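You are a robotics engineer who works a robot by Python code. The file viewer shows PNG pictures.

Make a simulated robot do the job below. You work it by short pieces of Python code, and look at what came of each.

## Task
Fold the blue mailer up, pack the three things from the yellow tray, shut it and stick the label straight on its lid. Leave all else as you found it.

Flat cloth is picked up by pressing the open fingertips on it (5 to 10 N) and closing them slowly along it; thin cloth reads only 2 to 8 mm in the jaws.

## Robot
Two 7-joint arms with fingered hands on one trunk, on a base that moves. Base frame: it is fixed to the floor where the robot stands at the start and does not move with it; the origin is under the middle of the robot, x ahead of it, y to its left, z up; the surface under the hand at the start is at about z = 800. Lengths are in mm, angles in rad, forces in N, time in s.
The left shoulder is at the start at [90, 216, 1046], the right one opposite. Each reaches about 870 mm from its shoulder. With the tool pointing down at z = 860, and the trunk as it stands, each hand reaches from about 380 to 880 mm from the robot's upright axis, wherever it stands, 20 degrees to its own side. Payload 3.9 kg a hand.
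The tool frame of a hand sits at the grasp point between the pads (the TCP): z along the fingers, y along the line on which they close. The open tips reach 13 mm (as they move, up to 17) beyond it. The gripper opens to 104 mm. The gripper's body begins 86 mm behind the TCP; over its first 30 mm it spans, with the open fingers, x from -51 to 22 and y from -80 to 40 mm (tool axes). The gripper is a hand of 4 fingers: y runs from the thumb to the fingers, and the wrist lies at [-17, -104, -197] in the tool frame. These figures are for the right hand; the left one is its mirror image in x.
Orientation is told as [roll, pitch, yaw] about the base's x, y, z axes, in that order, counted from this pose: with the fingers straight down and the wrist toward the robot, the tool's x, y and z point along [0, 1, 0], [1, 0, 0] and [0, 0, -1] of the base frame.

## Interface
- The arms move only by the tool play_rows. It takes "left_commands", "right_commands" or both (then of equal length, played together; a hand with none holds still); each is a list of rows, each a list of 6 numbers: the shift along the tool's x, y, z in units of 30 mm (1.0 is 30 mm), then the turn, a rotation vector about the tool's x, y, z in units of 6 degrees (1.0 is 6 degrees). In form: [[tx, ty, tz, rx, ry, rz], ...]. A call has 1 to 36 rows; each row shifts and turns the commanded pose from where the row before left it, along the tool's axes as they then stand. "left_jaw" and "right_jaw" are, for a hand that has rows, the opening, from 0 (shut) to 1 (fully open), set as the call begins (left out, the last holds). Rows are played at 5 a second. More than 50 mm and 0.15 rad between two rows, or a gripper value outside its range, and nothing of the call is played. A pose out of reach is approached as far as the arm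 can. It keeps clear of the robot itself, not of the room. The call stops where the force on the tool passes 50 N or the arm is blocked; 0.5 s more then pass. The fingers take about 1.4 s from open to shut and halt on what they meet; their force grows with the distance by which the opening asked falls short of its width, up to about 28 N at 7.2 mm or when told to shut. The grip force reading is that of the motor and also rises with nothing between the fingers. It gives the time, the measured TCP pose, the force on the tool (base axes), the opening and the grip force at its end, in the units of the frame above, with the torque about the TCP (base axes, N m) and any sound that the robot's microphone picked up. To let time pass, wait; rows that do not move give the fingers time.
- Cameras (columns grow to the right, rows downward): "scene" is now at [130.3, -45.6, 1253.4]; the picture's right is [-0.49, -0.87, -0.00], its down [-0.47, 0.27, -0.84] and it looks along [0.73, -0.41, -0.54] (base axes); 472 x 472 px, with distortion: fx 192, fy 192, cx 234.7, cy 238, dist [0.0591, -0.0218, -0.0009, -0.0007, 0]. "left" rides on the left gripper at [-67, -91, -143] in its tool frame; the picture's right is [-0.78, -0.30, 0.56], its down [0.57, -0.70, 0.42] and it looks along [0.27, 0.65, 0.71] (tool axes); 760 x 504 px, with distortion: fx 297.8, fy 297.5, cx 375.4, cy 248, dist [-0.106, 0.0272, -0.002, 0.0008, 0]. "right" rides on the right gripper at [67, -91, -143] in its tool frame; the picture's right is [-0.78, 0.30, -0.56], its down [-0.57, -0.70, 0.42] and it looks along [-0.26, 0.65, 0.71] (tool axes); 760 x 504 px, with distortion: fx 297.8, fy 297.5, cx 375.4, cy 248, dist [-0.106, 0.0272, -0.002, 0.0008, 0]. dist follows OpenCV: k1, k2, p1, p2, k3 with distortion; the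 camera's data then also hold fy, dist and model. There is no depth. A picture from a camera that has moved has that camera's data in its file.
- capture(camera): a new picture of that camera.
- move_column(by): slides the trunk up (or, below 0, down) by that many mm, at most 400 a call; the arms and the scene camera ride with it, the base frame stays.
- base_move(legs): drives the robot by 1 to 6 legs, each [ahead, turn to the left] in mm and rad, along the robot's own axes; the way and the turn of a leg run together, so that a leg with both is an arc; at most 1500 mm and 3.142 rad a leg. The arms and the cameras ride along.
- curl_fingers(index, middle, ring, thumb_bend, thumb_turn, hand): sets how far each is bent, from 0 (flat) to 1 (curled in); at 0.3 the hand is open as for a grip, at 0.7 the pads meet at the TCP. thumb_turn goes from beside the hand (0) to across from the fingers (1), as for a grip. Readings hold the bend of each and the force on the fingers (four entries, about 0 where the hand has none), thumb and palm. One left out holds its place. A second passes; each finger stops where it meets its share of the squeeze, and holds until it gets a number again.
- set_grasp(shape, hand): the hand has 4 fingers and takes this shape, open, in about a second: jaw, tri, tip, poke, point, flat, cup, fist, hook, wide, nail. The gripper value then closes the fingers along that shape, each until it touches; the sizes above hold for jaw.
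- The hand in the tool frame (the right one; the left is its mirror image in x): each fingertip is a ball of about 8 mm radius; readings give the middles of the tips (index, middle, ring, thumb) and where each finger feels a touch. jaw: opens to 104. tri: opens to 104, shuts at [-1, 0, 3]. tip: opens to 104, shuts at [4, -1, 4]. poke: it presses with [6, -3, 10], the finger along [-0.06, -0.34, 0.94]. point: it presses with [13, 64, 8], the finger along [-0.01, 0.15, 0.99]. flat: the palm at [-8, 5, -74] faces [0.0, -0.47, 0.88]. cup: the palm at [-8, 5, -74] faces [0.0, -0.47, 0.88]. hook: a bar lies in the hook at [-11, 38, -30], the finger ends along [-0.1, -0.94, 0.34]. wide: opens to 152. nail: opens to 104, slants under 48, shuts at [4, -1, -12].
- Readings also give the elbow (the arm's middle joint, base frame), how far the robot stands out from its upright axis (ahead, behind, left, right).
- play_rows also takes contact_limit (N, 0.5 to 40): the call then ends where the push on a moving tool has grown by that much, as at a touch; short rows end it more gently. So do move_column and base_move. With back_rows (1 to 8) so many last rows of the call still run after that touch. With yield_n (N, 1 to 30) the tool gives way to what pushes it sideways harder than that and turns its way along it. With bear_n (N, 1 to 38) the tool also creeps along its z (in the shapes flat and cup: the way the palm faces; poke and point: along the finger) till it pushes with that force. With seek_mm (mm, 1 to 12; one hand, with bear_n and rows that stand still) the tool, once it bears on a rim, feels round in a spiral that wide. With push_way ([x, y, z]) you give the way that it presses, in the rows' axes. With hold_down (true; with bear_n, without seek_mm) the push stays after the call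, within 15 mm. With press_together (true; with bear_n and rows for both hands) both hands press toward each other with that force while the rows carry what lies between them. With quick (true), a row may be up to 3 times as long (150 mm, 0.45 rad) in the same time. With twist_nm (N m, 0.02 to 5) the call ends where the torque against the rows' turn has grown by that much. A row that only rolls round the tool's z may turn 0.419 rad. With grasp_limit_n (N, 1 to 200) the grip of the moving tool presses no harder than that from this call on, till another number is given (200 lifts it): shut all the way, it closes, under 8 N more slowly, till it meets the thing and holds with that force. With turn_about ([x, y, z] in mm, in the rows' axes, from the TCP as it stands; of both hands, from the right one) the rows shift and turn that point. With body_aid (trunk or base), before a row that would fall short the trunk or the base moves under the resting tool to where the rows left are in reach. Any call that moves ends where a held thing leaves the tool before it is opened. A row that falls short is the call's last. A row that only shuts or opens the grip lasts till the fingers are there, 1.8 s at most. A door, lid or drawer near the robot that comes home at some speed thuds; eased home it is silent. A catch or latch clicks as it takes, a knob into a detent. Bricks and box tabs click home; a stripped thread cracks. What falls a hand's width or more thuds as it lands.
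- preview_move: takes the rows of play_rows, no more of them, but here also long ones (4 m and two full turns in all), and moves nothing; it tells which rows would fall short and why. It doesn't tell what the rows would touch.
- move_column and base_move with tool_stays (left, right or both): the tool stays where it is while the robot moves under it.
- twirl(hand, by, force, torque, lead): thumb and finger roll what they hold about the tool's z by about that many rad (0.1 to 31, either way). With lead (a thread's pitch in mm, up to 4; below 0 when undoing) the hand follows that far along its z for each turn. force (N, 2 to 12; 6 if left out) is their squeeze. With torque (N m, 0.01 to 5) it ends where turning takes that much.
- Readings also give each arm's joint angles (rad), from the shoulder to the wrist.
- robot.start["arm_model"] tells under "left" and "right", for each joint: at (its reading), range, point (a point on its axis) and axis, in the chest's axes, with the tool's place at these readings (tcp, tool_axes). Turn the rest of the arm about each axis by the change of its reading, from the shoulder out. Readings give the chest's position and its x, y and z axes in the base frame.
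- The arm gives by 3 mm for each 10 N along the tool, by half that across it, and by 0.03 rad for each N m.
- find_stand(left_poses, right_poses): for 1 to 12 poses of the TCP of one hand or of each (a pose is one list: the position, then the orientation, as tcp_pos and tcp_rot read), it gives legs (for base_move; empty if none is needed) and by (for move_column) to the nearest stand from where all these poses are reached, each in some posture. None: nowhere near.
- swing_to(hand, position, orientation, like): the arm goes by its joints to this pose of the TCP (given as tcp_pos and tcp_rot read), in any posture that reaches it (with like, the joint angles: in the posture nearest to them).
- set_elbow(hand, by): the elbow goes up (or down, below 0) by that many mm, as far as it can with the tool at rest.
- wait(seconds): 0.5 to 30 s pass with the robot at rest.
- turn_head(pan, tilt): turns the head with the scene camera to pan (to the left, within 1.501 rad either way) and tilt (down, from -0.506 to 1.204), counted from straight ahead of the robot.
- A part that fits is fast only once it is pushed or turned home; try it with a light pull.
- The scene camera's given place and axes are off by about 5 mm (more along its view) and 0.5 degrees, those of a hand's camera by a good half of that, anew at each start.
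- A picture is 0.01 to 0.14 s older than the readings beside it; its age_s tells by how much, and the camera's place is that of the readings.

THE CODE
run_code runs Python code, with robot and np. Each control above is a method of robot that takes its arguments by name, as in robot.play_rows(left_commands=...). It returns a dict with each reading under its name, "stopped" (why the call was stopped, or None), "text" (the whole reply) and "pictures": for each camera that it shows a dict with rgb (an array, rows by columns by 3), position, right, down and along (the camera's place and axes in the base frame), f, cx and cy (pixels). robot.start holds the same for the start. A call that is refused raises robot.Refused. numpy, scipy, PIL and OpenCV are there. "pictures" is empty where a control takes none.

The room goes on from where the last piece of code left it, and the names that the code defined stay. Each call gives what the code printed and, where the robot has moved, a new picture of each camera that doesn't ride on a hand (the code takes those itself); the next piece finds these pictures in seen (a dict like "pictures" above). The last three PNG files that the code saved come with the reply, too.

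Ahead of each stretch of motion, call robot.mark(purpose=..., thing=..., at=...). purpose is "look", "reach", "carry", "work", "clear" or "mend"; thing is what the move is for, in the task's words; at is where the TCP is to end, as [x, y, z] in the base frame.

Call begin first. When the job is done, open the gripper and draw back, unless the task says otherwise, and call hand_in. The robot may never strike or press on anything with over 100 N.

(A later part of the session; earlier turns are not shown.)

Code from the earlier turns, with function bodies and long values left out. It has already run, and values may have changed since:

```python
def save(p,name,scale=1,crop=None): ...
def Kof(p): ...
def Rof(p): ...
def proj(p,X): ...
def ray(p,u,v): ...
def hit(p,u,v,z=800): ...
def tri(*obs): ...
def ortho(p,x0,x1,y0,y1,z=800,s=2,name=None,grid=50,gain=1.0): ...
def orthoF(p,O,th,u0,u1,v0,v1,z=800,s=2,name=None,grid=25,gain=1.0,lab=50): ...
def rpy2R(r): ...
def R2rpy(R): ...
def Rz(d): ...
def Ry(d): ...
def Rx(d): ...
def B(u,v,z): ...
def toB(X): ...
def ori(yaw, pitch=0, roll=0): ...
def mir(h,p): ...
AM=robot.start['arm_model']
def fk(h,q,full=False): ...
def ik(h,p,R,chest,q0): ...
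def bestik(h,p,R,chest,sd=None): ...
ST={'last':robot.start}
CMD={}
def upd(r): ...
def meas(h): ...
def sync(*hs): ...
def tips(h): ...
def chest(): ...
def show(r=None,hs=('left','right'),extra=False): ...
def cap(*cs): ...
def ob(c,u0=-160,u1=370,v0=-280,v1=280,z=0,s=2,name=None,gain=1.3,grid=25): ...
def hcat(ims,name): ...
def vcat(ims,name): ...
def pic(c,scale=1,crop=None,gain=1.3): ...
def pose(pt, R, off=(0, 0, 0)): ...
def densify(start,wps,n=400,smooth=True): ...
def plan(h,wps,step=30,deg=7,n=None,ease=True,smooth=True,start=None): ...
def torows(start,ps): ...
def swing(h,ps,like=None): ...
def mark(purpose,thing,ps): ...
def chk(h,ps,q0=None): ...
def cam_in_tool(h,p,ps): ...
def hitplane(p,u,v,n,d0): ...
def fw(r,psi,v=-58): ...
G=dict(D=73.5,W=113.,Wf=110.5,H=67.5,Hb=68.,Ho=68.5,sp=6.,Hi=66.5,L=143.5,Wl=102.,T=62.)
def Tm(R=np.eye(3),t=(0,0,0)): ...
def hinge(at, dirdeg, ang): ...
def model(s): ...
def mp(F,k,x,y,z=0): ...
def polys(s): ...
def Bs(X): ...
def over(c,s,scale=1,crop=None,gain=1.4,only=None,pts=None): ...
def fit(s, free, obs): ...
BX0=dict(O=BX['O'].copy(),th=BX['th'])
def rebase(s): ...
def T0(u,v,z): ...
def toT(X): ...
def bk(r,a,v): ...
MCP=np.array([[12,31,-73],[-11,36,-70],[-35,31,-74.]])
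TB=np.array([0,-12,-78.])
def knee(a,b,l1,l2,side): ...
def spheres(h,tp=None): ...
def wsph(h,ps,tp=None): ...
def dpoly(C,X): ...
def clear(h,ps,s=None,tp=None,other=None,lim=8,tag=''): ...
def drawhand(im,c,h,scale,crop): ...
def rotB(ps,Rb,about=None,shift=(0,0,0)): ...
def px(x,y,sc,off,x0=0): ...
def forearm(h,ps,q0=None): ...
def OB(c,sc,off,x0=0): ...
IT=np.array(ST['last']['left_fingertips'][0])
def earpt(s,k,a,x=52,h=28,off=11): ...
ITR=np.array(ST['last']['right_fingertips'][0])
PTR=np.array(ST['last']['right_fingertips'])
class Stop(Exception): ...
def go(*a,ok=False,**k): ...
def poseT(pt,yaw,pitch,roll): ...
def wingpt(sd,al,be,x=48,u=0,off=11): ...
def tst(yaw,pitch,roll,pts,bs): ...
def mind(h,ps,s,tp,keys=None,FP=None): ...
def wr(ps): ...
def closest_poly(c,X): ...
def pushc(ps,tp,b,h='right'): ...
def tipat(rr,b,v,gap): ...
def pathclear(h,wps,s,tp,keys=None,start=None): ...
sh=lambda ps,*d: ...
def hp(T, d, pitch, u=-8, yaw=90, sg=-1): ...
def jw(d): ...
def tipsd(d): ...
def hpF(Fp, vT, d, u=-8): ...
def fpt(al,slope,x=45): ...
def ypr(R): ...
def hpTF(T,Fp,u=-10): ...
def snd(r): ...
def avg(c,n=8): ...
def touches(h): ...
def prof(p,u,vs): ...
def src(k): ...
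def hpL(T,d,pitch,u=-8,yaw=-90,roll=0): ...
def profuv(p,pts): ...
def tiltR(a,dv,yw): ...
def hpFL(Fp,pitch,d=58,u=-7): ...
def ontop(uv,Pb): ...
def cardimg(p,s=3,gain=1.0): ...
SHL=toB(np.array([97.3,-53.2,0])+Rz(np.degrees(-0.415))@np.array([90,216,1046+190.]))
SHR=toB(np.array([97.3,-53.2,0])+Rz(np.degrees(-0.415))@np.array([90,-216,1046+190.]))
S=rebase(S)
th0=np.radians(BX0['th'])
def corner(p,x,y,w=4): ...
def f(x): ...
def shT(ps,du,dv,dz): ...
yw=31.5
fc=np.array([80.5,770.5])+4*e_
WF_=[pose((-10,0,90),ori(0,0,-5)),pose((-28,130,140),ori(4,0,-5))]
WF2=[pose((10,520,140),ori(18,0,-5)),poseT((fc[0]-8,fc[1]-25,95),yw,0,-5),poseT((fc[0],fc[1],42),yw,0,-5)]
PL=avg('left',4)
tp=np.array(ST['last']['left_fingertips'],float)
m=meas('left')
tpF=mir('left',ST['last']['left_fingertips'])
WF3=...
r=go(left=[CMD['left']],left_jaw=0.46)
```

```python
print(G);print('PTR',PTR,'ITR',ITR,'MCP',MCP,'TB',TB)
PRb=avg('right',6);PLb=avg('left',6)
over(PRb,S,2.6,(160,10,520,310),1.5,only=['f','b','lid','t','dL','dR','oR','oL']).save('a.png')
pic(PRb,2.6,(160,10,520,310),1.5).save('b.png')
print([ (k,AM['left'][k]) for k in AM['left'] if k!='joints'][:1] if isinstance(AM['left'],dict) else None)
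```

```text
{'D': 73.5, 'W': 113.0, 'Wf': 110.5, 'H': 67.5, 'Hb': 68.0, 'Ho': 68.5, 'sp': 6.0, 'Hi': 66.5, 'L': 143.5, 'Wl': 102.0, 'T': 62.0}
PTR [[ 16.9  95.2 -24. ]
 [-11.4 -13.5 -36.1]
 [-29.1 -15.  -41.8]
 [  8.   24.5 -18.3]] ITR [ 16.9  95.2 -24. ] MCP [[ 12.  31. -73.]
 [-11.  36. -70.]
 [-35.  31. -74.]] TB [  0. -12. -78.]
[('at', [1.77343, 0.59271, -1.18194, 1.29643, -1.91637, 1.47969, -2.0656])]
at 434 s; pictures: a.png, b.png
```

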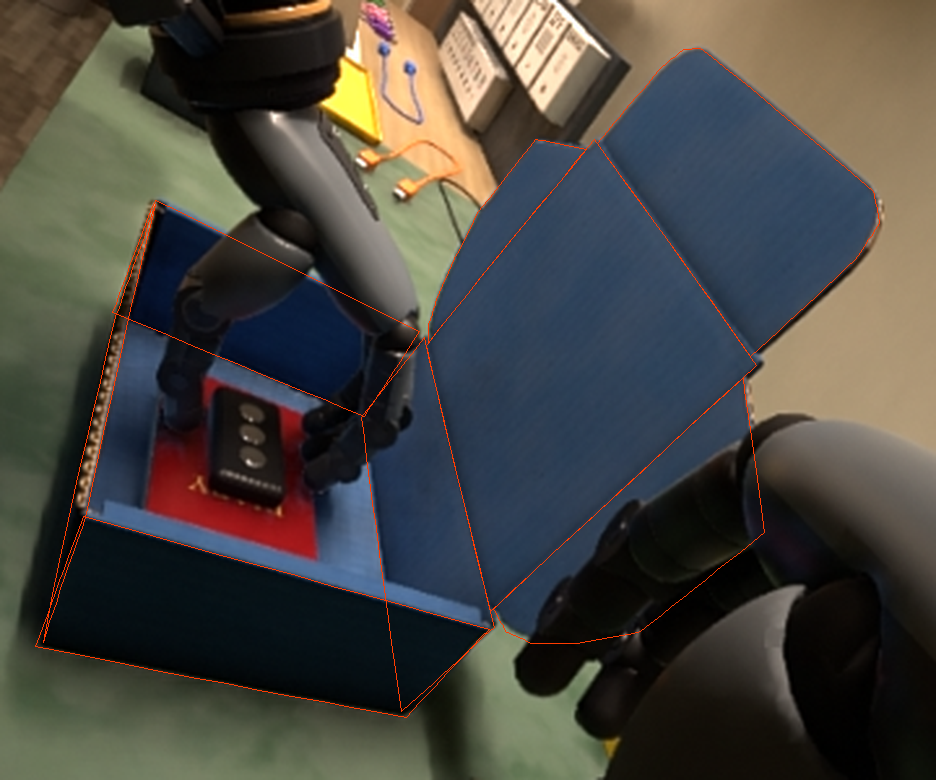

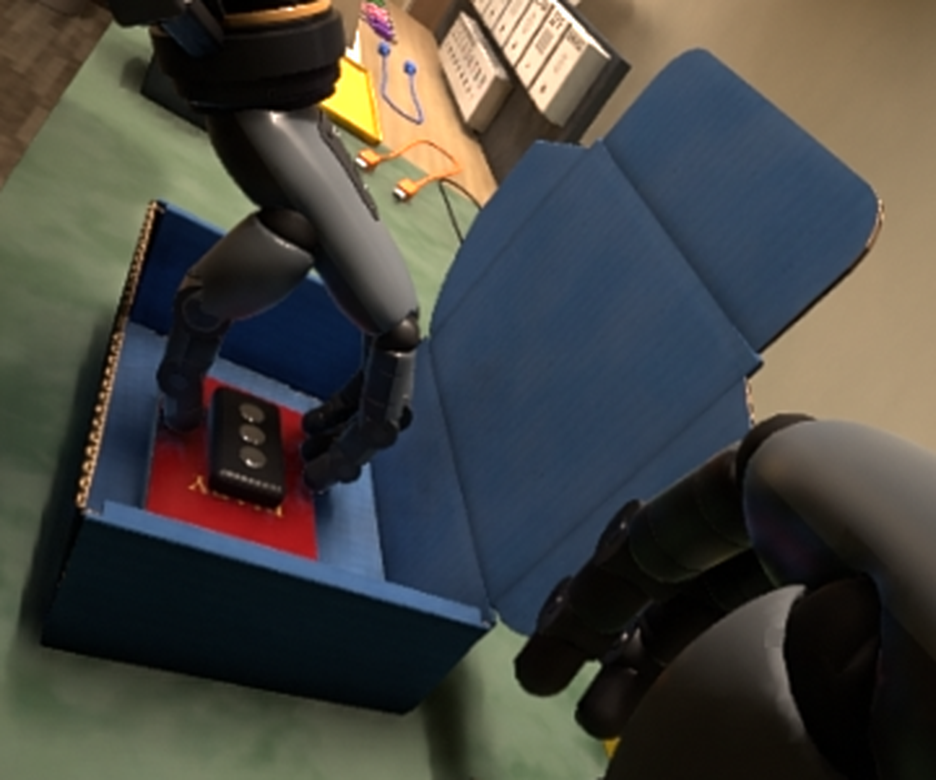

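```python
F,Pn=model(S)
print(AM['left']['range'],AM['right']['range'])
def holdpose(v,pi,b=135,yaw=0,s=None):
    F,_=model(s or S);c=mp(F,'lid',b,v,-1.25);return pose(c,ori(yaw,pi,0),(0,0,3))
for pi in (-5,0,5,10):
    ps=holdpose(-10,pi)
    C,r_,n_=wsph('left',ps,tipsd(19));d=dpoly(C,np.array([mp(F,'t',*p,-1.25) for p in Pn['t']]))-r_-1.25
    dd={k:round(float(min(x for x,nm in zip(d,n_) if nm==k)),1) for k in ('index1','middle1','palm','thenar')}
    print(pi,dd);chk('left',[ps]);chk('left',[sh(ps,0,0,85)])
# pointer arc
def flap_tip(sd,th_,a,b,s=None,rad=7):
    t=dict(s or S);t['d'+sd]=th_;F,_=model(t);sg=1 if sd=='L' else -1
    return mp(F,'d'+sd,a,-sg*b,-2.5-rad),t
for th_,yw_,pi,ro in ((-15,85,10,0),(0,85,10,0),(45,85,10,0),(90,80,10,0),(130,70,10,0),(170,60,10,0),(170,50,10,0),(170,60,25,0),(170,60,10,-30)):
    c,t=flap_tip('R',th_,45,92);ps=pose(c,ori(yw_,pi,ro),ITR)
    C,r_,n_=wsph('right',ps,PTR);Fm,_=model(t);o=[]
    for k in ('lid','dR','t','oR','b'):
        d=dpoly(C,np.array([mp(Fm,k,*p,-1.25) for p in Pn[k]]))-r_-1.25
        if k=='dR': d[10]=99
        i=d.argmin();o.append((k,n_[i],round(float(d[i]))))
    print(th_,yw_,pi,ro,c.round(),o);clear('right',ps,None,PTR,other=(holdpose(-10,0),tipsd(19)),lim=30);chk('right',[ps])
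```

```text
[[-1.15192, 2.96706], [-0.40143, 2.56563], [-2.56563, 2.56563], [0.03491, 2.51327], [-2.86234, 2.86234], [-2.00713, 2.00713], [-3.00197, 3.00197]] [[-1.15192, 2.96706], [-0.40143, 2.56563], [-2.56563, 2.56563], [0.03491, 2.51327], [-2.86234, 2.86234], [-2.00713, 2.00713], [-3.00197, 3.00197]]
-5 {'index1': 19.5, 'middle1': 24.1, 'palm': 6.5, 'thenar': -4.5}
left [ 92.  -10.  205.2] err 0.0 [ 1.45  0.16 -1.23  1.19  0.85 -1.52  1.5 ] elbow [-107.  339.  384.] wrist [  5.   7. 410.]
left [ 92.  -10.  290.2] err 0.1 [ 1.49  0.1  -0.99  1.15  0.76 -1.69  1.36] elbow [-112.  323.  398.] wrist [  5.   7. 495.]
0 {'index1': 13.5, 'middle1': 18.0, 'palm': 3.5, 'thenar': 0.6}
left [ 91.7 -10.  205.2] err 0.0 [ 1.41  0.16 -1.23  1.25  0.72 -1.54  1.53] elbow [-107.  344.  371.] wrist [-13.   7. 402.]
left [ 91.7 -10.  290.2] err 0.1 [ 1.47  0.13 -1.03  1.23  0.7  -1.69  1.41] elbow [-109.  331.  393.] wrist [-13.   7. 487.]
5 {'index1': 7.8, 'middle1': 12.0, 'palm': 0.9, 'thenar': 6.4}
left [ 91.5 -10.  205.2] err 0.0 [ 1.47  0.21 -1.35  1.32  0.73 -1.5   1.65] elbow [-102.  350.  388.] wrist [-30.   7. 392.]
left [ 91.5 -10.  290.2] err 0.0 [ 1.5   0.18 -1.13  1.3   0.7  -1.66  1.5 ] elbow [-103.  342.  402.] wrist [-30.   7. 477.]
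10 {'index1': 2.4, 'middle1': 6.4, 'palm': -0.4, 'thenar': 12.4}
left [ 91.2 -10.  205.1] err 0.0 [ 1.33  0.15 -1.24  1.32  0.47 -1.57  1.59] elbow [-111.  349.  348.] wrist [-46.   7. 381.]
left [ 91.2 -10.  290.1] err 0.1 [ 1.46  0.18 -1.14  1.35  0.57 -1.67  1.52] elbow [-104.  344.  390.] wrist [-46.   7. 466.]
-15 85 10 0 [ 108. -143.  158.] [('lid', 'index2', 36), ('dR', 'index2', -8), ('t', 'index2', 61), ('oR', 'index2', 90), ('b', 'index2', 90)]
 right [ 117. -234.  118.] []
right [ 116.7 -233.7  117.5] err 45.9 [ 1.18  0.67 -0.44  0.36  1.59 -1.64 -1.83] elbow [-221. -139.  372.] wrist [  65. -336.  310.]
0 85 10 0 [  96. -147.  159.] [('lid', 'index2', 37), ('dR', 'index2', -4), ('t', 'index2', 62), ('oR', 'index2', 89), ('b', 'index2', 90)]
 right [ 105. -238.  118.] []
right [ 105.4 -237.7  118.5] err 41.2 [ 1.17  0.68 -0.43  0.36  1.59 -1.67 -1.84] elbow [-223. -142.  371.] wrist [  60. -343.  309.]
45 85 10 0 [  62. -141.  162.] [('lid', 'index2', 37), ('dR', 'index2', 2), ('t', 'index2', 62), ('oR', 'index2', 87), ('b', 'index2', 91)]
 right [  71. -231.  121.] []
right [  70.9 -231.3  121.4] err 20.0 [ 1.15  0.7  -0.41  0.36  1.59 -1.76 -1.84] elbow [-227. -147.  369.] wrist [  52. -354.  305.]
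90 80 10 0 [  42. -112.  163.] [('lid', 'index2', 38), ('dR', 'index2', 4), ('t', 'index2', 56), ('oR', 'index2', 85), ('b', 'index2', 94)]
 right [  43. -203.  123.] []
right [  43.1 -202.7  123. ] err 0.0 [ 0.97  0.92 -0.66  0.82  1.99 -1.62 -1.59] elbow [-283. -198.  348.] wrist [  36. -341.  298.]
130 70 10 0 [ 46. -80. 163.] [('lid', 'index2', 33), ('dR', 'index2', 4), ('t', 'index1', 44), ('oR', 'thumb', 74), ('b', 'middle1', 88)]
 right [  32. -170.  123.] []
right [  31.7 -170.3  122.7] err 0.0 [ 0.7   1.02 -0.48  1.26  1.93 -1.41 -1.27] elbow [-342. -224.  318.] wrist [   1. -305.  298.]
170 60 10 0 [ 70. -59. 161.] [('lid', 'index2', 9), ('dR', 'index2', 2), ('t', 'index1', 26), ('oR', 'thumb', 66), ('b', 'thumb', 76)]
 right [  40. -145.  121.] []
right [  39.6 -145.4  120.7] err 0.0 [ 0.58  1.   -0.39  1.45  1.8  -1.26 -1.03] elbow [-364. -225.  297.] wrist [ -14. -272.  296.]
170 50 10 0 [ 70. -59. 161.] [('lid', 'index2', 9), ('dR', 'index2', 3), ('t', 'index1', 30), ('oR', 'thumb', 65), ('b', 'middle1', 79)]
 right [  25. -139.  121.] []
right [  25.1 -138.8  120.7] err 0.0 [ 0.41  1.04 -0.3   1.66  1.67 -1.12 -0.8 ] elbow [-402. -232.  286.] wrist [ -50. -255.  296.]
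170 60 25 0 [ 70. -59. 161.] [('lid', 'index2', 9), ('dR', 'index2', 3), ('t', 'index1', 34), ('oR', 'thumb', 47), ('b', 'middle1', 58)]
 right [  46. -134.   99.] []
right [  46.3 -133.7   98.9] err 0.0 [ 0.47  0.8  -0.15  1.32  1.83 -1.32 -1.23] elbow [-366. -195.  246.] wrist [ -28. -296.  233.]
170 60 10 -30 [ 70. -59. 161.] [('lid', 'index2', 9), ('dR', 'index2', 5), ('t', 'index2', 40), ('oR', 'thumb', 71), ('b', 'thumb', 80)]
 right [  47. -152.  132.] []
right [  47.  -152.   132.2] err 0.0 [ 0.22  1.03 -0.22  1.88  1.39 -0.82 -1.03] elbow [-445. -230.  267.] wrist [ -92. -226.  290.]
at 434 s; pictures: none, as the robot has not moved
```

```python
def polyd(C,r_,Fm,k): return dpoly(C,np.array([mp(Fm,k,*p,-1.25) for p in Pn[k]]))-r_-1.25
WR={'right':np.array([-17,-104,-197.]),'left':np.array([17,-104,-197.])}
def wdist(h,ps): return np.linalg.norm(toB(ps[0]+ps[1]@WR[h])-(SHR if h=='right' else SHL))
HC,Hr,Hn=wsph('left',holdpose(-5,2,b=139),tipsd(19))
def evalp(h,sd,th_,o,a=46,b=98,H=None):
    c,t=flap_tip(sd,th_,a,b);ps=pose(c,ori(*o),ITR if h=='right' else IT)
    C,r_,n_=wsph(h,ps,PTR);Fm,_=model(t);n_=np.array(n_)
    df=polyd(C,r_,Fm,'d'+sd);fin=np.char.startswith(n_,'index2')
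    rest=min(polyd(C,r_,Fm,k)[~fin].min() for k in ('lid','d'+sd,'t','o'+sd,'b'))
    H=H or (HC,Hr);oh=(np.linalg.norm(C[:,None]-H[0][None],axis=2)-r_[:,None]-H[1][None]).min()
    return df[fin].min(),rest,oh,wdist(h,ps),ps
res=[]
for yw_ in range(30,91,10):
  for pi in range(-40,21,10):
    for ro in range(-60,31,15):
        e=[evalp('right','R',t_,(yw_,pi,ro))[:4] for t_ in (-12,0,60,120,170)];e=np.array(e)
        if e[:,3].max()<600 and e[:,1].min()>10 and e[:,2].min()>25: res.append((round(e[1:,0].min(),1),yw_,pi,ro,e[:,0].round(0).tolist(),e[:,1].min().round(),e[:,2].min().round(),e[:,3].max().round()))
res.sort(reverse=True)
for x in res[:14]: print(x)
for x in res[:6]:
    chk('right',[evalp('right','R',t_,x[1:4])[4] for t_ in (-12,170)])
```

```text
(np.float64(-7.6), 80, 10, -45, [-8.0, -8.0, -1.0, -1.0, -1.0], np.float64(11.0), np.float64(52.0), np.float64(585.0))
(np.float64(-7.8), 40, 20, -15, [-8.0, -8.0, -3.0, -1.0, -1.0], np.float64(10.0), np.float64(52.0), np.float64(512.0))
(np.float64(-7.9), 60, 20, -30, [-8.0, -8.0, -2.0, -1.0, -1.0], np.float64(11.0), np.float64(52.0), np.float64(553.0))
(np.float64(-8.0), 90, 0, -60, [-9.0, -8.0, -1.0, -1.0, -1.0], np.float64(13.0), np.float64(52.0), np.float64(584.0))
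(np.float64(-8.2), 70, 10, -45, [-9.0, -8.0, -3.0, -1.0, -1.0], np.float64(12.0), np.float64(52.0), np.float64(544.0))
(np.float64(-8.4), 70, 20, -45, [-9.0, -8.0, -2.0, -1.0, -1.0], np.float64(14.0), np.float64(52.0), np.float64(563.0))
(np.float64(-8.4), 50, 20, -30, [-9.0, -8.0, -4.0, -1.0, -1.0], np.float64(11.0), np.float64(52.0), np.float64(513.0))
(np.float64(-8.5), 80, -10, -60, [-9.0, -9.0, -5.0, -1.0, -1.0], np.float64(11.0), np.float64(52.0), np.float64(524.0))
(np.float64(-8.5), 40, -10, -60, [-8.0, -9.0, -8.0, -1.0, -1.0], np.float64(10.0), np.float64(42.0), np.float64(403.0))
(np.float64(-8.6), 80, 20, -60, [-9.0, -9.0, -1.0, -1.0, -1.0], np.float64(16.0), np.float64(52.0), np.float64(583.0))
(np.float64(-8.6), 80, 10, -60, [-9.0, -9.0, -2.0, -1.0, -1.0], np.float64(15.0), np.float64(52.0), np.float64(563.0))
(np.float64(-8.6), 80, 0, -60, [-9.0, -9.0, -3.0, -1.0, -1.0], np.float64(13.0), np.float64(52.0), np.float64(543.0))
(np.float64(-8.6), 30, 0, -60, [-8.0, -9.0, -8.0, -1.0, -1.0], np.float64(10.0), np.float64(42.0), np.float64(388.0))
(np.float64(-8.7), 60, 10, -45, [-9.0, -9.0, -6.0, -1.0, -1.0], np.float64(10.0), np.float64(52.0), np.float64(504.0))
right [ 118.5 -241.5  142.4] err 0.0 [ 0.55  0.77  0.    1.2   1.65 -1.21 -1.95] elbow [-346. -192.  256.] wrist [ -29. -347.  273.]
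right [  82.5 -154.8  145.4] err 0.0 [ 0.3   0.8  -0.05  1.67  1.58 -1.04 -1.69] elbow [-409. -195.  227.] wrist [ -65. -260.  276.]
right [  57.1 -215.7  113.6] err 0.0 [ 0.22  0.85 -0.03  1.64  1.42 -0.92 -0.92] elbow [-431. -203.  231.] wrist [ -91. -295.  260.]
right [  21.  -129.   116.6] err 0.0 [ 0.05  0.93 -0.15  1.99  1.21 -0.75 -0.59] elbow [-479. -210.  235.] wrist [-127. -208.  263.]
right [  86.6 -232.2  119.7] err 0.0 [ 0.36  0.77  0.04  1.42  1.58 -1.07 -1.48] elbow [-390. -191.  229.] wrist [ -66. -328.  252.]
right [  50.6 -145.5  122.7] err 0.0 [ 0.14  0.79 -0.04  1.82  1.45 -0.9  -1.21] elbow [-448. -190.  213.] wrist [-102. -242.  255.]
right [ 135.4 -240.2  166.5] err 0.0 [ 0.56  0.74  0.06  1.21  1.64 -1.23 -2.3 ] elbow [-341. -186.  252.] wrist [ -26. -345.  279.]
right [  99.3 -153.5  169.5] err 0.0 [ 0.31  0.76 -0.01  1.68  1.58 -1.05 -2.04] elbow [-403. -188.  221.] wrist [ -62. -258.  282.]
right [ 101.6 -242.2  142.4] err 0.0 [ 0.37  0.79  0.02  1.47  1.53 -1.03 -1.71] elbow [-390. -195.  234.] wrist [ -62. -320.  273.]
right [  65.5 -155.5  145.4] err 0.0 [ 0.17  0.87 -0.09  1.86  1.41 -0.83 -1.42] elbow [-447. -204.  229.] wrist [ -98. -233.  276.]
right [ 103.3 -237.4  126.6] err 0.0 [ 0.37  0.67  0.15  1.36  1.61 -1.09 -1.82] elbow [-381. -173.  214.] wrist [ -67. -335.  233.]
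right [  67.3 -150.7  129.6] err 0.0 [ 0.14  0.66  0.06  1.78  1.49 -0.92 -1.58] elbow [-443. -164.  189.] wrist [-103. -248.  236.]
at 434 s; pictures: none, as the robot has not moved
```

```python
Lh=holdpose(-5,2,b=139)
WL=[pose((-8,0,110),ori(0,0,-4)),pose((5,0,250),ori(0,2,-1)),pose((55,-4,305),ori(0,2,0)),pose((99,-5,292),ori(0,2,0)),Lh]
pathclear('left',WL,S,tipsd(64))
oA=(72,12,-35)
cW,_=flap_tip('R',-24,46,98);print(cW)
Rw=pose((108,-186,168),ori(*oA),ITR)
pathclear('right',[Rw],S,tipsd(50));clear('right',Rw,S,PTR,lim=30)
for t_,o in ((-22,oA),(0,oA),(45,oA),(90,(68,12,-33)),(130,(62,13,-30)),(168,(56,14,-27))):
    print(t_,np.round(evalp('right','R',t_,o)[:4]))
go(left=WL,right=[Rw],preview=True)
```

```text
{'f': (19, 'thumb', 0), 'b': (17, 'middle1', 0), 'lid': (17, 'middle1', 0), 't': (5, 'thenar', 37)}
[ 114.7 -140.2  163.1]
{}
 right [ 106. -281.  138.] ['dR:index2 23']
-22 [ -8.  13. 120. 580.]
0 [ -7.   9. 126. 572.]
45 [ -5.   9. 124. 541.]
90 [ -1.  19. 104. 496.]
130 [ -1.  28.  75. 465.]
168 [ -1.  29.  52. 456.]
17 rows: every row is in reach
left fingertips at the last pose, as now bent (base frame): [[646.0, -453.0, 1009.0], [651.0, -433.0, 1009.0], [656.0, -412.0, 1012.0], [586.0, -429.0, 1007.0]]
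right fingertips at the last pose, as now bent (base frame): [[583.0, -684.0, 939.0], [596.0, -694.0, 951.0], [607.0, -705.0, 966.0], [562.0, -731.0, 935.0]]
at 434 s; pictures: scene
```

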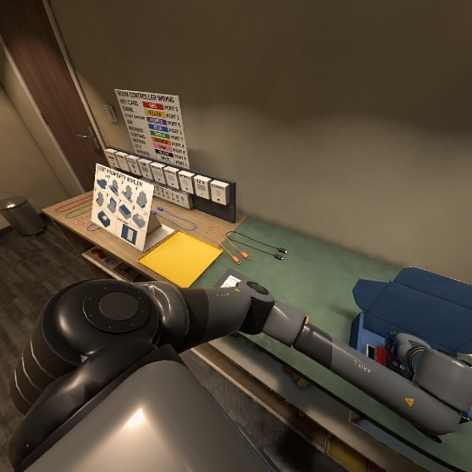

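```python
mark('reach','lid of the blue mailer',Lh)
r=go(left=WL[:-1]+[sh(Lh,2,0,22)],right=[Rw],step=32,quiet=True)
r=go(left=[Lh],step=6,ease=False,contact_limit=2.5)
sync('left','right')
mark('look','blue mailer',CMD['left'])
r=upd(robot.turn_head(pan=0.1,tilt=0.8))
cap()
over('left',S,1.3,only=['lid','t','dR']).save('b.png');over('right',S,1.3,only=['lid','t','dR','oR']).save('c.png')
```

```text
t 439.6 stopped: None
   left joints allow a turn about the tool's z of : [2.094, -0.698]
left tcpB [ 90.5  -6.3 210. ] err [-1.5 -1.3  0.8] 0.3deg F [ 0.5 -0.2 -1.1] w 47.2 ff [0.0, 0.1, 0.1, 0.0, 0.0, 0.0] q [ 1.4   0.18 -1.23  1.3   0.68 -1.56  1.56]
   tips [[122.5, -16.5, 207.6], [122.8, 5.0, 207.6], [122.7, 26.1, 209.8], [57.6, -7.3, 205.7]] elbow [-105.  350.  370.]
at 441 s; pictures: scene, b.png, c.png
```

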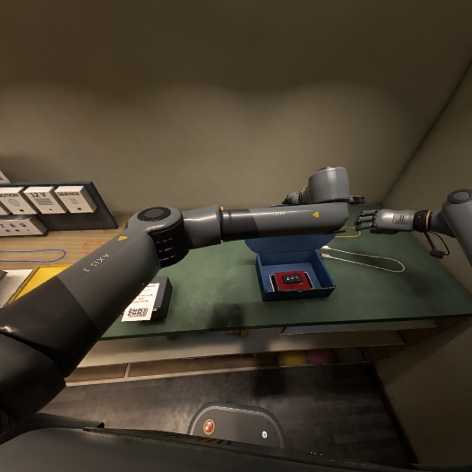

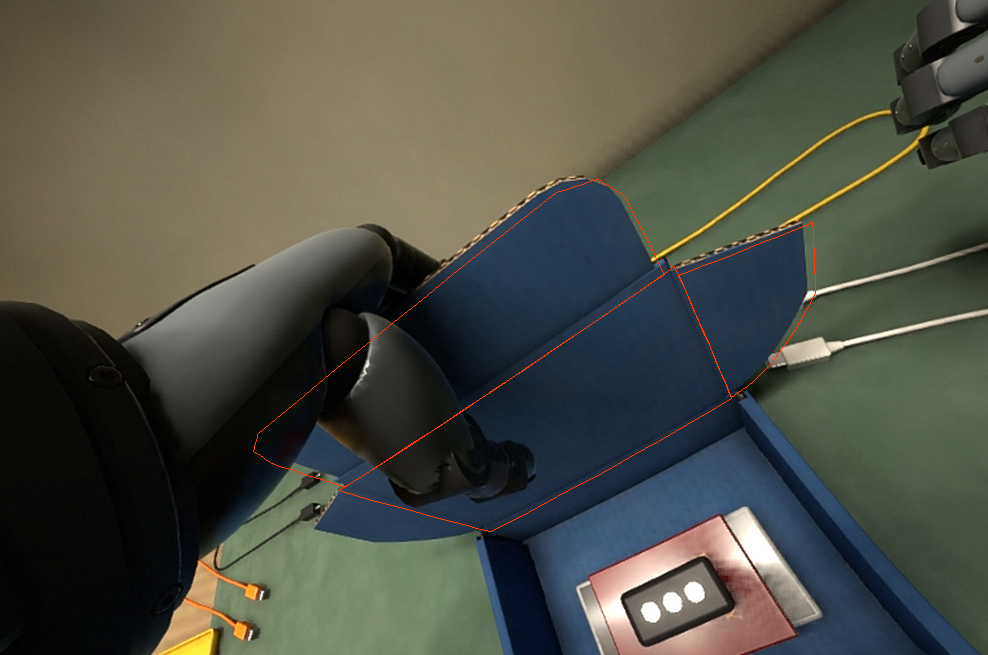

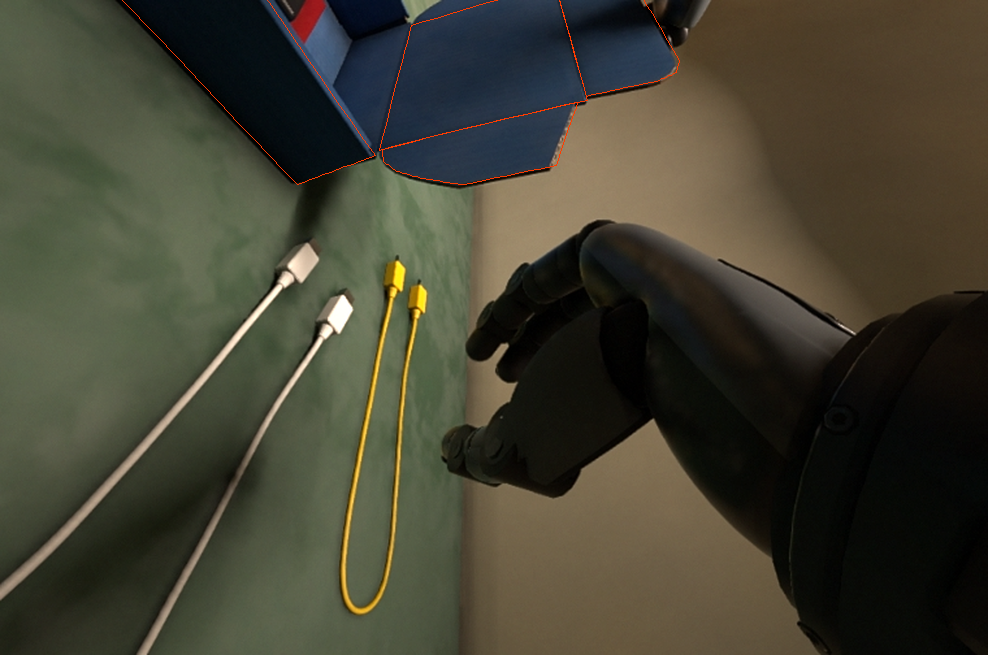

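```python
mark('work','lid of the blue mailer',sh(CMD['left'],3,0,-4))
r=go(left=[sh(CMD['left'],3,0,-2.5)],hold=8,left_jaw=0.0,grasp_limit_n=200,quiet=True)
r=go(left=[sh(CMD['left'],0,0,-2.5)],hold=1)
mark('reach','right dust flap of the blue mailer',CMD['right'])
r=upd(robot.curl_fingers(index=0,middle=.9,ring=.9,thumb_bend=.9,thumb_turn=1,hand='right'))
show(r);print(ST['last']['right_fingertips'])
cap()
over('left',S,1.3,only=['lid','t','dR']).save('b.png');over('right',S,1.3,only=['lid','t','dR','oR']).save('c.png')
```

```text
t 443.8 stopped: None
   left_touch : [[-7.6, 0.5, 2.8], [11.6, -0.5, 2.0], [29.4, -0.7, -0.7], [0.3, -3.2, 3.7]]
   left joints allow a turn about the tool's z of : [1.92, -0.698]
left tcpB [ 92.5  -5.3 205.3] err [-1.   1.1  0.3] 0.2deg F [ 0.8 -0.6  2. ] w 0.0 ff [14.9, 6.3, 5.5, 0.1, 26.3, 0.0] q [ 1.39  0.18 -1.24  1.29  0.67 -1.54  1.55]
   tips [[97.5, -11.7, 201.6], [97.4, 5.7, 202.3], [97.5, 24.3, 204.9], [84.4, -5.1, 203.9]] elbow [-104.  347.  369.]
t 445.1 stopped: None
   left_mean force : [0.23, -0.87, 2.38]
   left_touch : [[-7.2, -0.5, 2.4], [11.1, -0.5, 2.4], [29.5, -0.3, 0.8], [0.3, -3.4, 3.1]]
   right_mean force : [0.09, 0.1, -0.06]
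left tcpB [ 92.3  -5.3 205.3] err [-1.2  1.   0.3] 0.2deg F [ 1.5 -1.6  2.4] w 0.0 ff [15.0, 6.3, 5.5, 0.0, 26.3, 0.0] q [ 1.39  0.18 -1.24  1.29  0.67 -1.54  1.55]
   tips [[97.3, -11.7, 201.6], [97.3, 5.7, 202.3], [97.3, 24.3, 204.9], [84.2, -5.1, 203.9]] elbow [-108.  353.  367.]
right tcpB [ 107.8 -282.1  139. ] err [ 0.8 -0.6 -0.4] 0.0deg F [-0.1  0.2  1. ] w 36.7 ff [0.0, 0.0, 0.0, 0.0, 0.0, 0.0] q [ 0.65  0.93 -0.2   1.04  1.82 -1.18 -1.84]
   tips [[116.3, -206.6, 151.8], [99.0, -299.0, 159.5], [111.1, -307.1, 169.4], [98.9, -255.5, 154.1]] elbow [-343. -213.  301.]
[[14.4, 75.4, -6.1], [-11.2, -14.0, -21.5], [-28.7, -15.8, -22.1], [8.0, 25.2, -17.8]]
at 445 s; pictures: scene, b.png, c.png
```

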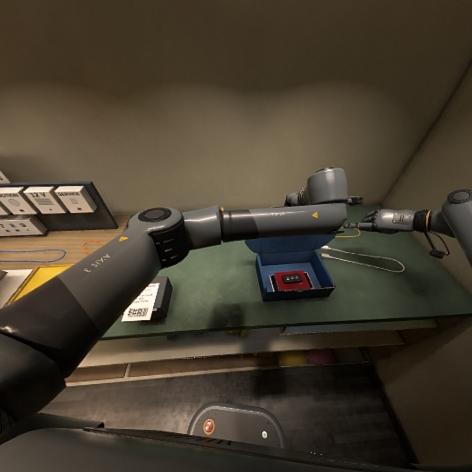

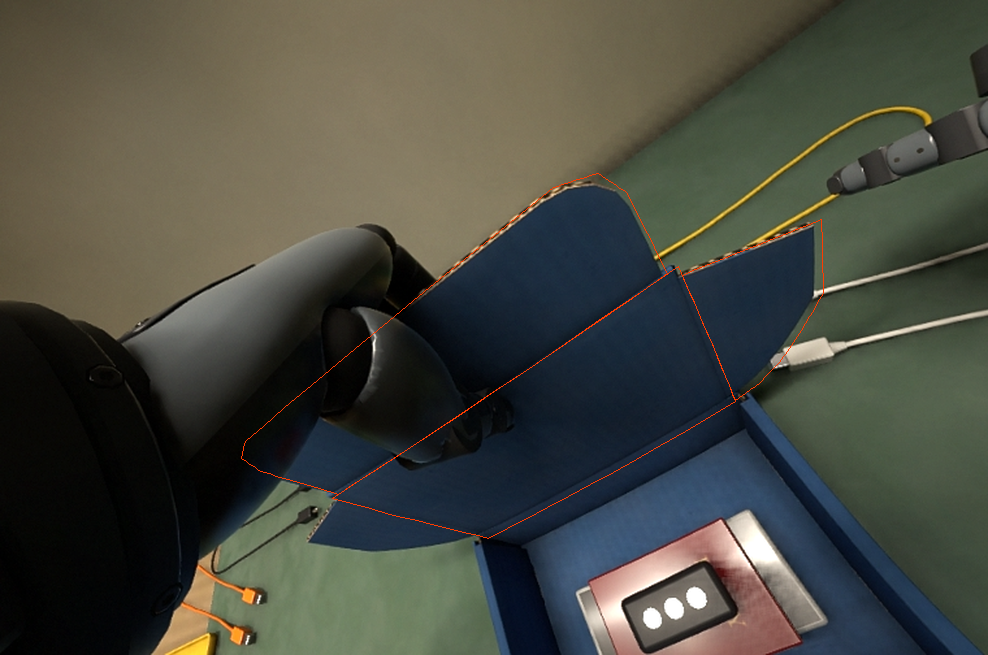

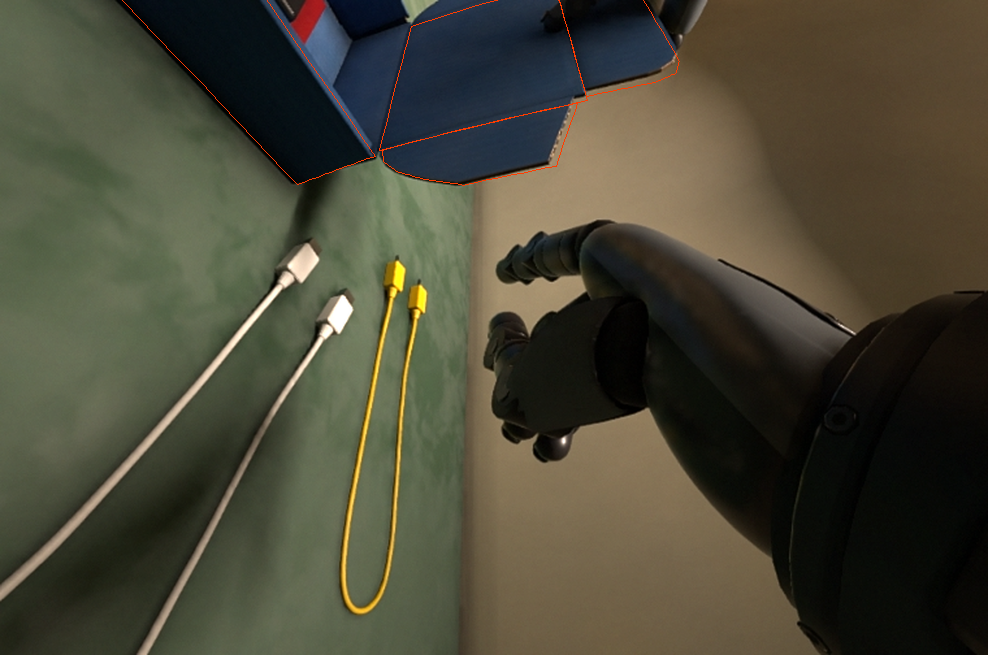

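```python
def oflap(t_): 
    ts=[-22,45,90,130,168];os_=np.array([oA,oA,(68,12,-33),(62,13,-30),(56,14,-27)],float)
    return tuple(np.interp(t_,ts,os_[:,i]) for i in range(3))
def fposeR(t_,a=46,b=98): return pose(flap_tip('R',t_,a,b)[0],ori(*oflap(t_)),ITR)
ent=pose((112,-152,166),ori(*oA),ITR)
arcR=[fposeR(t_,a=np.interp(t_,[0,60],[44,46])) for t_ in (-10,10,30,50,70,90,110,130,150)]
mark('work','right dust flap of the blue mailer',fposeR(170))
r=go(left=[sh(CMD['left'],0,0,-2)],right=[ent],step=12,hold=1)
print(ST['last']['right_fingertips'])
r=go(right=arcR,step=9,hold=2);show(None,('left',))
cap()
St=dict(S);St['dR']=150
over('left',St,1.3,only=['lid','t','dR','oR']).save('b.png');over('right',St,1.3,only=['lid','t','dR','oR']).save('c.png')
```

```text
t 447.3 stopped: None
   left_touch : [[-6.7, -0.6, 3.3], [10.7, -0.6, 2.2], [29.3, 0.0, 0.4], [0.2, -2.9, 2.7]]
   left joints allow a turn about the tool's z of : [1.92, -0.698]
   right joints allow a turn about the tool's z of : [0.873, -2.094]
left tcpB [ 90.9  -6.6 204.8] err [-2.5 -0.2  1.8] 0.2deg F [-0.6 -2.4  7. ] w 0.0 ff [15.2, 6.3, 5.8, 0.1, 26.8, 0.0] q [ 1.39  0.18 -1.24  1.29  0.67 -1.54  1.55]
   tips [[95.9, -13.0, 201.1], [95.9, 4.4, 201.8], [95.9, 23.0, 204.4], [82.8, -6.3, 203.4]] elbow [-103.  350.  368.]
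right tcpB [ 109.5 -245.9  137. ] err [-0.6  1.2  0.5] 0.4deg F [-0.6  0.9  0. ] w 56.1 ff [0.0, 0.0, 0.0, 0.1, 0.0, 0.0] q [ 0.58  0.93 -0.22  1.21  1.78 -1.1  -1.74]
   tips [[111.8, -150.3, 165.1], [91.5, -262.0, 170.7], [100.3, -270.3, 184.3], [99.5, -218.7, 151.9]] elbow [-355. -214.  284.]
[[17.3, 95.4, -23.1], [-11.5, -13.6, -37.5], [-28.7, -15.9, -42.9], [9.0, 25.3, -18.5]]
t 451.6 stopped: None
   left_mean force : [1.1, -1.37, 7.25]
   left_touch : [[-7.2, -0.4, 2.3], [11.0, 0.0, 2.9], [30.3, 0.3, 0.5], [-0.2, -3.0, 3.3]]
   right_mean force : [-1.19, -0.78, -0.14]
   right_touch : [[13.3, 103.4, -24.7], None, None, None]
   right joints allow a turn about the tool's z of : [1.745, -1.571]
right tcpB [  32.2 -155.9  133.6] err [-0.2  1.2  0.5] 0.3deg F [-1.2 -1.9 -0.5] w 55.8 ff [1.7, 0.0, 0.0, 0.0, 0.0, 0.0] q [ 0.18  1.15 -0.24  1.9   1.55 -0.71 -1.06]
   tips [[56.1, -66.4, 167.9], [14.2, -170.9, 167.8], [22.3, -181.8, 179.9], [29.1, -128.6, 151.1]] elbow [-462. -243.  291.]
left tcpB [ 91.4  -6.3 204.7] err [-2.1  0.   1.7] 0.3deg F [ 1.6 -1.   6.8] w 0.0 ff [15.3, 6.7, 6.8, 0.0, 27.5, 0.0] q [ 1.39  0.18 -1.24  1.29  0.67 -1.54  1.55]
   tips [[95.7, -13.7, 200.2], [96.4, 4.6, 201.7], [96.4, 23.2, 204.3], [81.5, -5.9, 203.5]] elbow [-106.  352.  367.]
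at 452 s; pictures: scene, b.png, c.png
```

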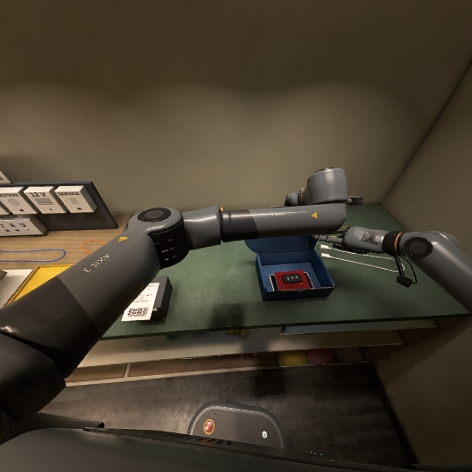

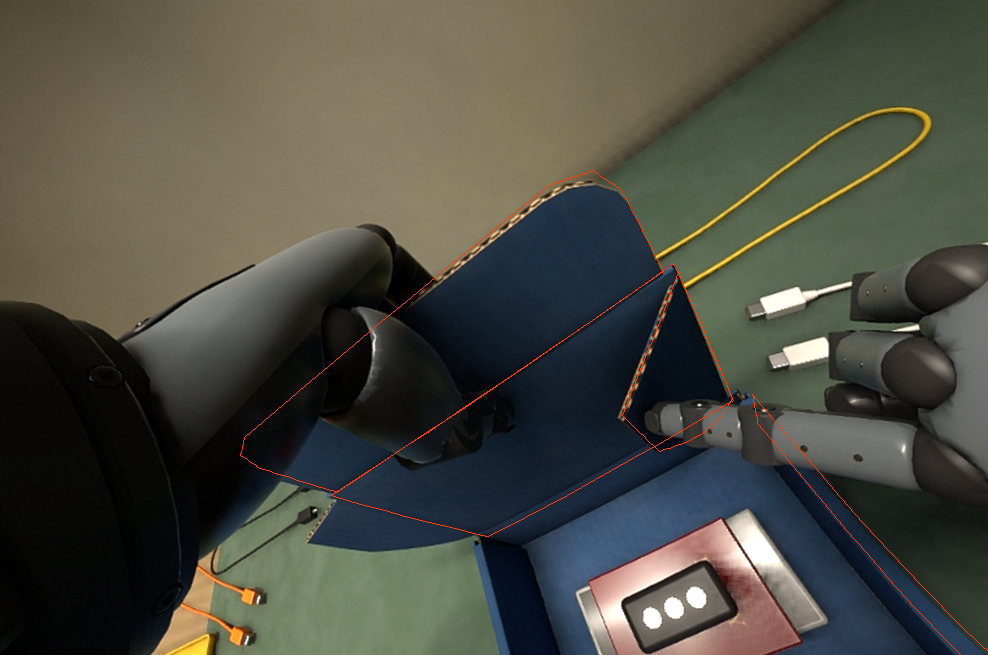

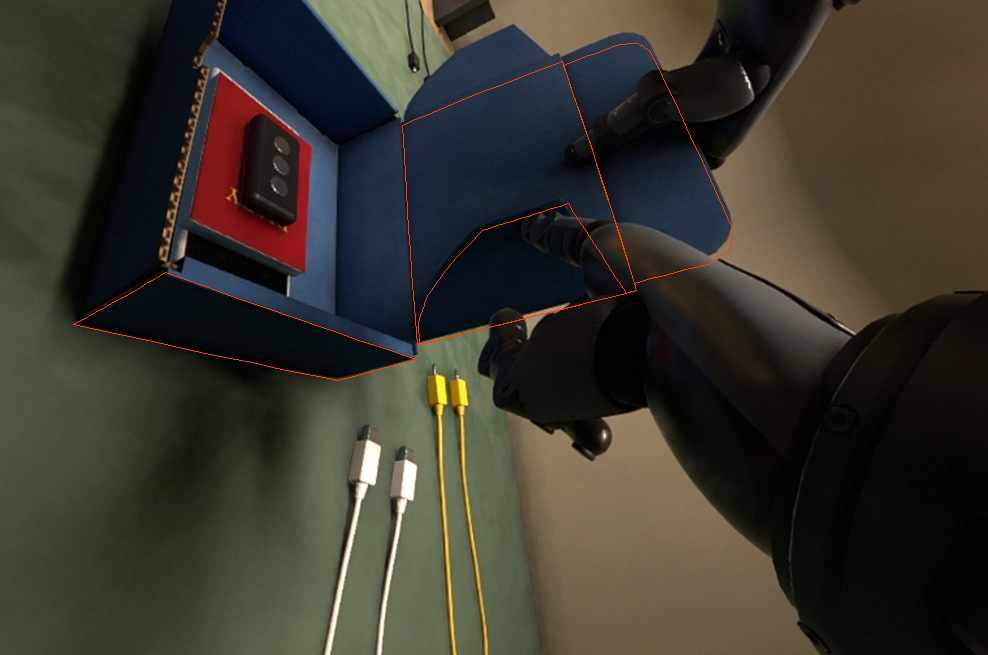

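```python
r=go(right=[fposeR(162),fposeR(176)],step=5,ease=False,contact_limit=4,hold=4)
if r['stopped']: sync('left','right')
cap('left');St['dR']=175;over('left',St,1.3,only=['lid','dR']).save('a.png')
mark('clear','right dust flap of the blue mailer',fposeR(110,a=85))
r=go(right=[fposeR(150,a=48),fposeR(125,a=56),fposeR(108,a=72),fposeR(108,a=92,b=110)],step=12,hold=2)
cap()
St['dR']=88
over('left',St,1.3,only=['lid','t','dR','oR']).save('b.png');over('right',St,1.3,only=['lid','t','dR','oR']).save('c.png')
```

```text
t 453.7 stopped: None
   left_mean force : [1.3, -2.08, 6.96]
   left_touch : [[-7.2, -0.4, 3.3], [10.9, 0.9, 3.1], [30.0, 0.4, 0.5], [0.4, -3.0, 3.1]]
   right_mean force : [-0.71, 0.0, 0.3]
   right_touch : [[14.3, 108.7, -32.8], None, None, None]
   right joints allow a turn about the tool's z of : [1.745, -1.571]
right tcpB [  46.8 -146.1  129.3] err [ 0.4 -0.9 -0.8] 0.6deg F [-1.6 -0.2  0.6] w 63.7 ff [1.0, 0.0, 0.1, 0.0, 0.0, 0.1] q [ 0.23  1.12 -0.3   1.89  1.44 -0.69 -0.93]
   tips [[73.7, -51.4, 174.2], [28.4, -160.7, 163.5], [36.1, -172.2, 175.3], [45.1, -118.9, 147.2]] elbow [-449. -239.  285.]
t 456.1 stopped: None
   left_mean force : [0.09, -1.71, 7.35]
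   left_touch : [[-6.7, 0.5, 3.4], [10.7, -0.6, 2.1], [30.1, -0.3, 0.3], [-0.2, -3.0, 2.3]]
   right_mean force : [0.29, -0.14, 0.05]
   right joints allow a turn about the tool's z of : [1.92, -2.094]
right tcpB [ -14.4 -174.9  154.6] err [0.6 1.1 1.5] 0.5deg F [0.3 0.4 0.2] w 58.0 ff [0.1, 0.1, 0.1, 0.1, 0.0, 0.1] q [-0.02  1.23 -0.03  1.98  1.77 -0.77 -1.29]
   tips [[-2.3, -79.8, 187.1], [-32.4, -190.1, 188.8], [-23.8, -199.7, 201.7], [-21.0, -147.3, 170.6]] elbow [-505. -250.  315.]
at 456 s; pictures: scene, a.png, b.png, c.png
```

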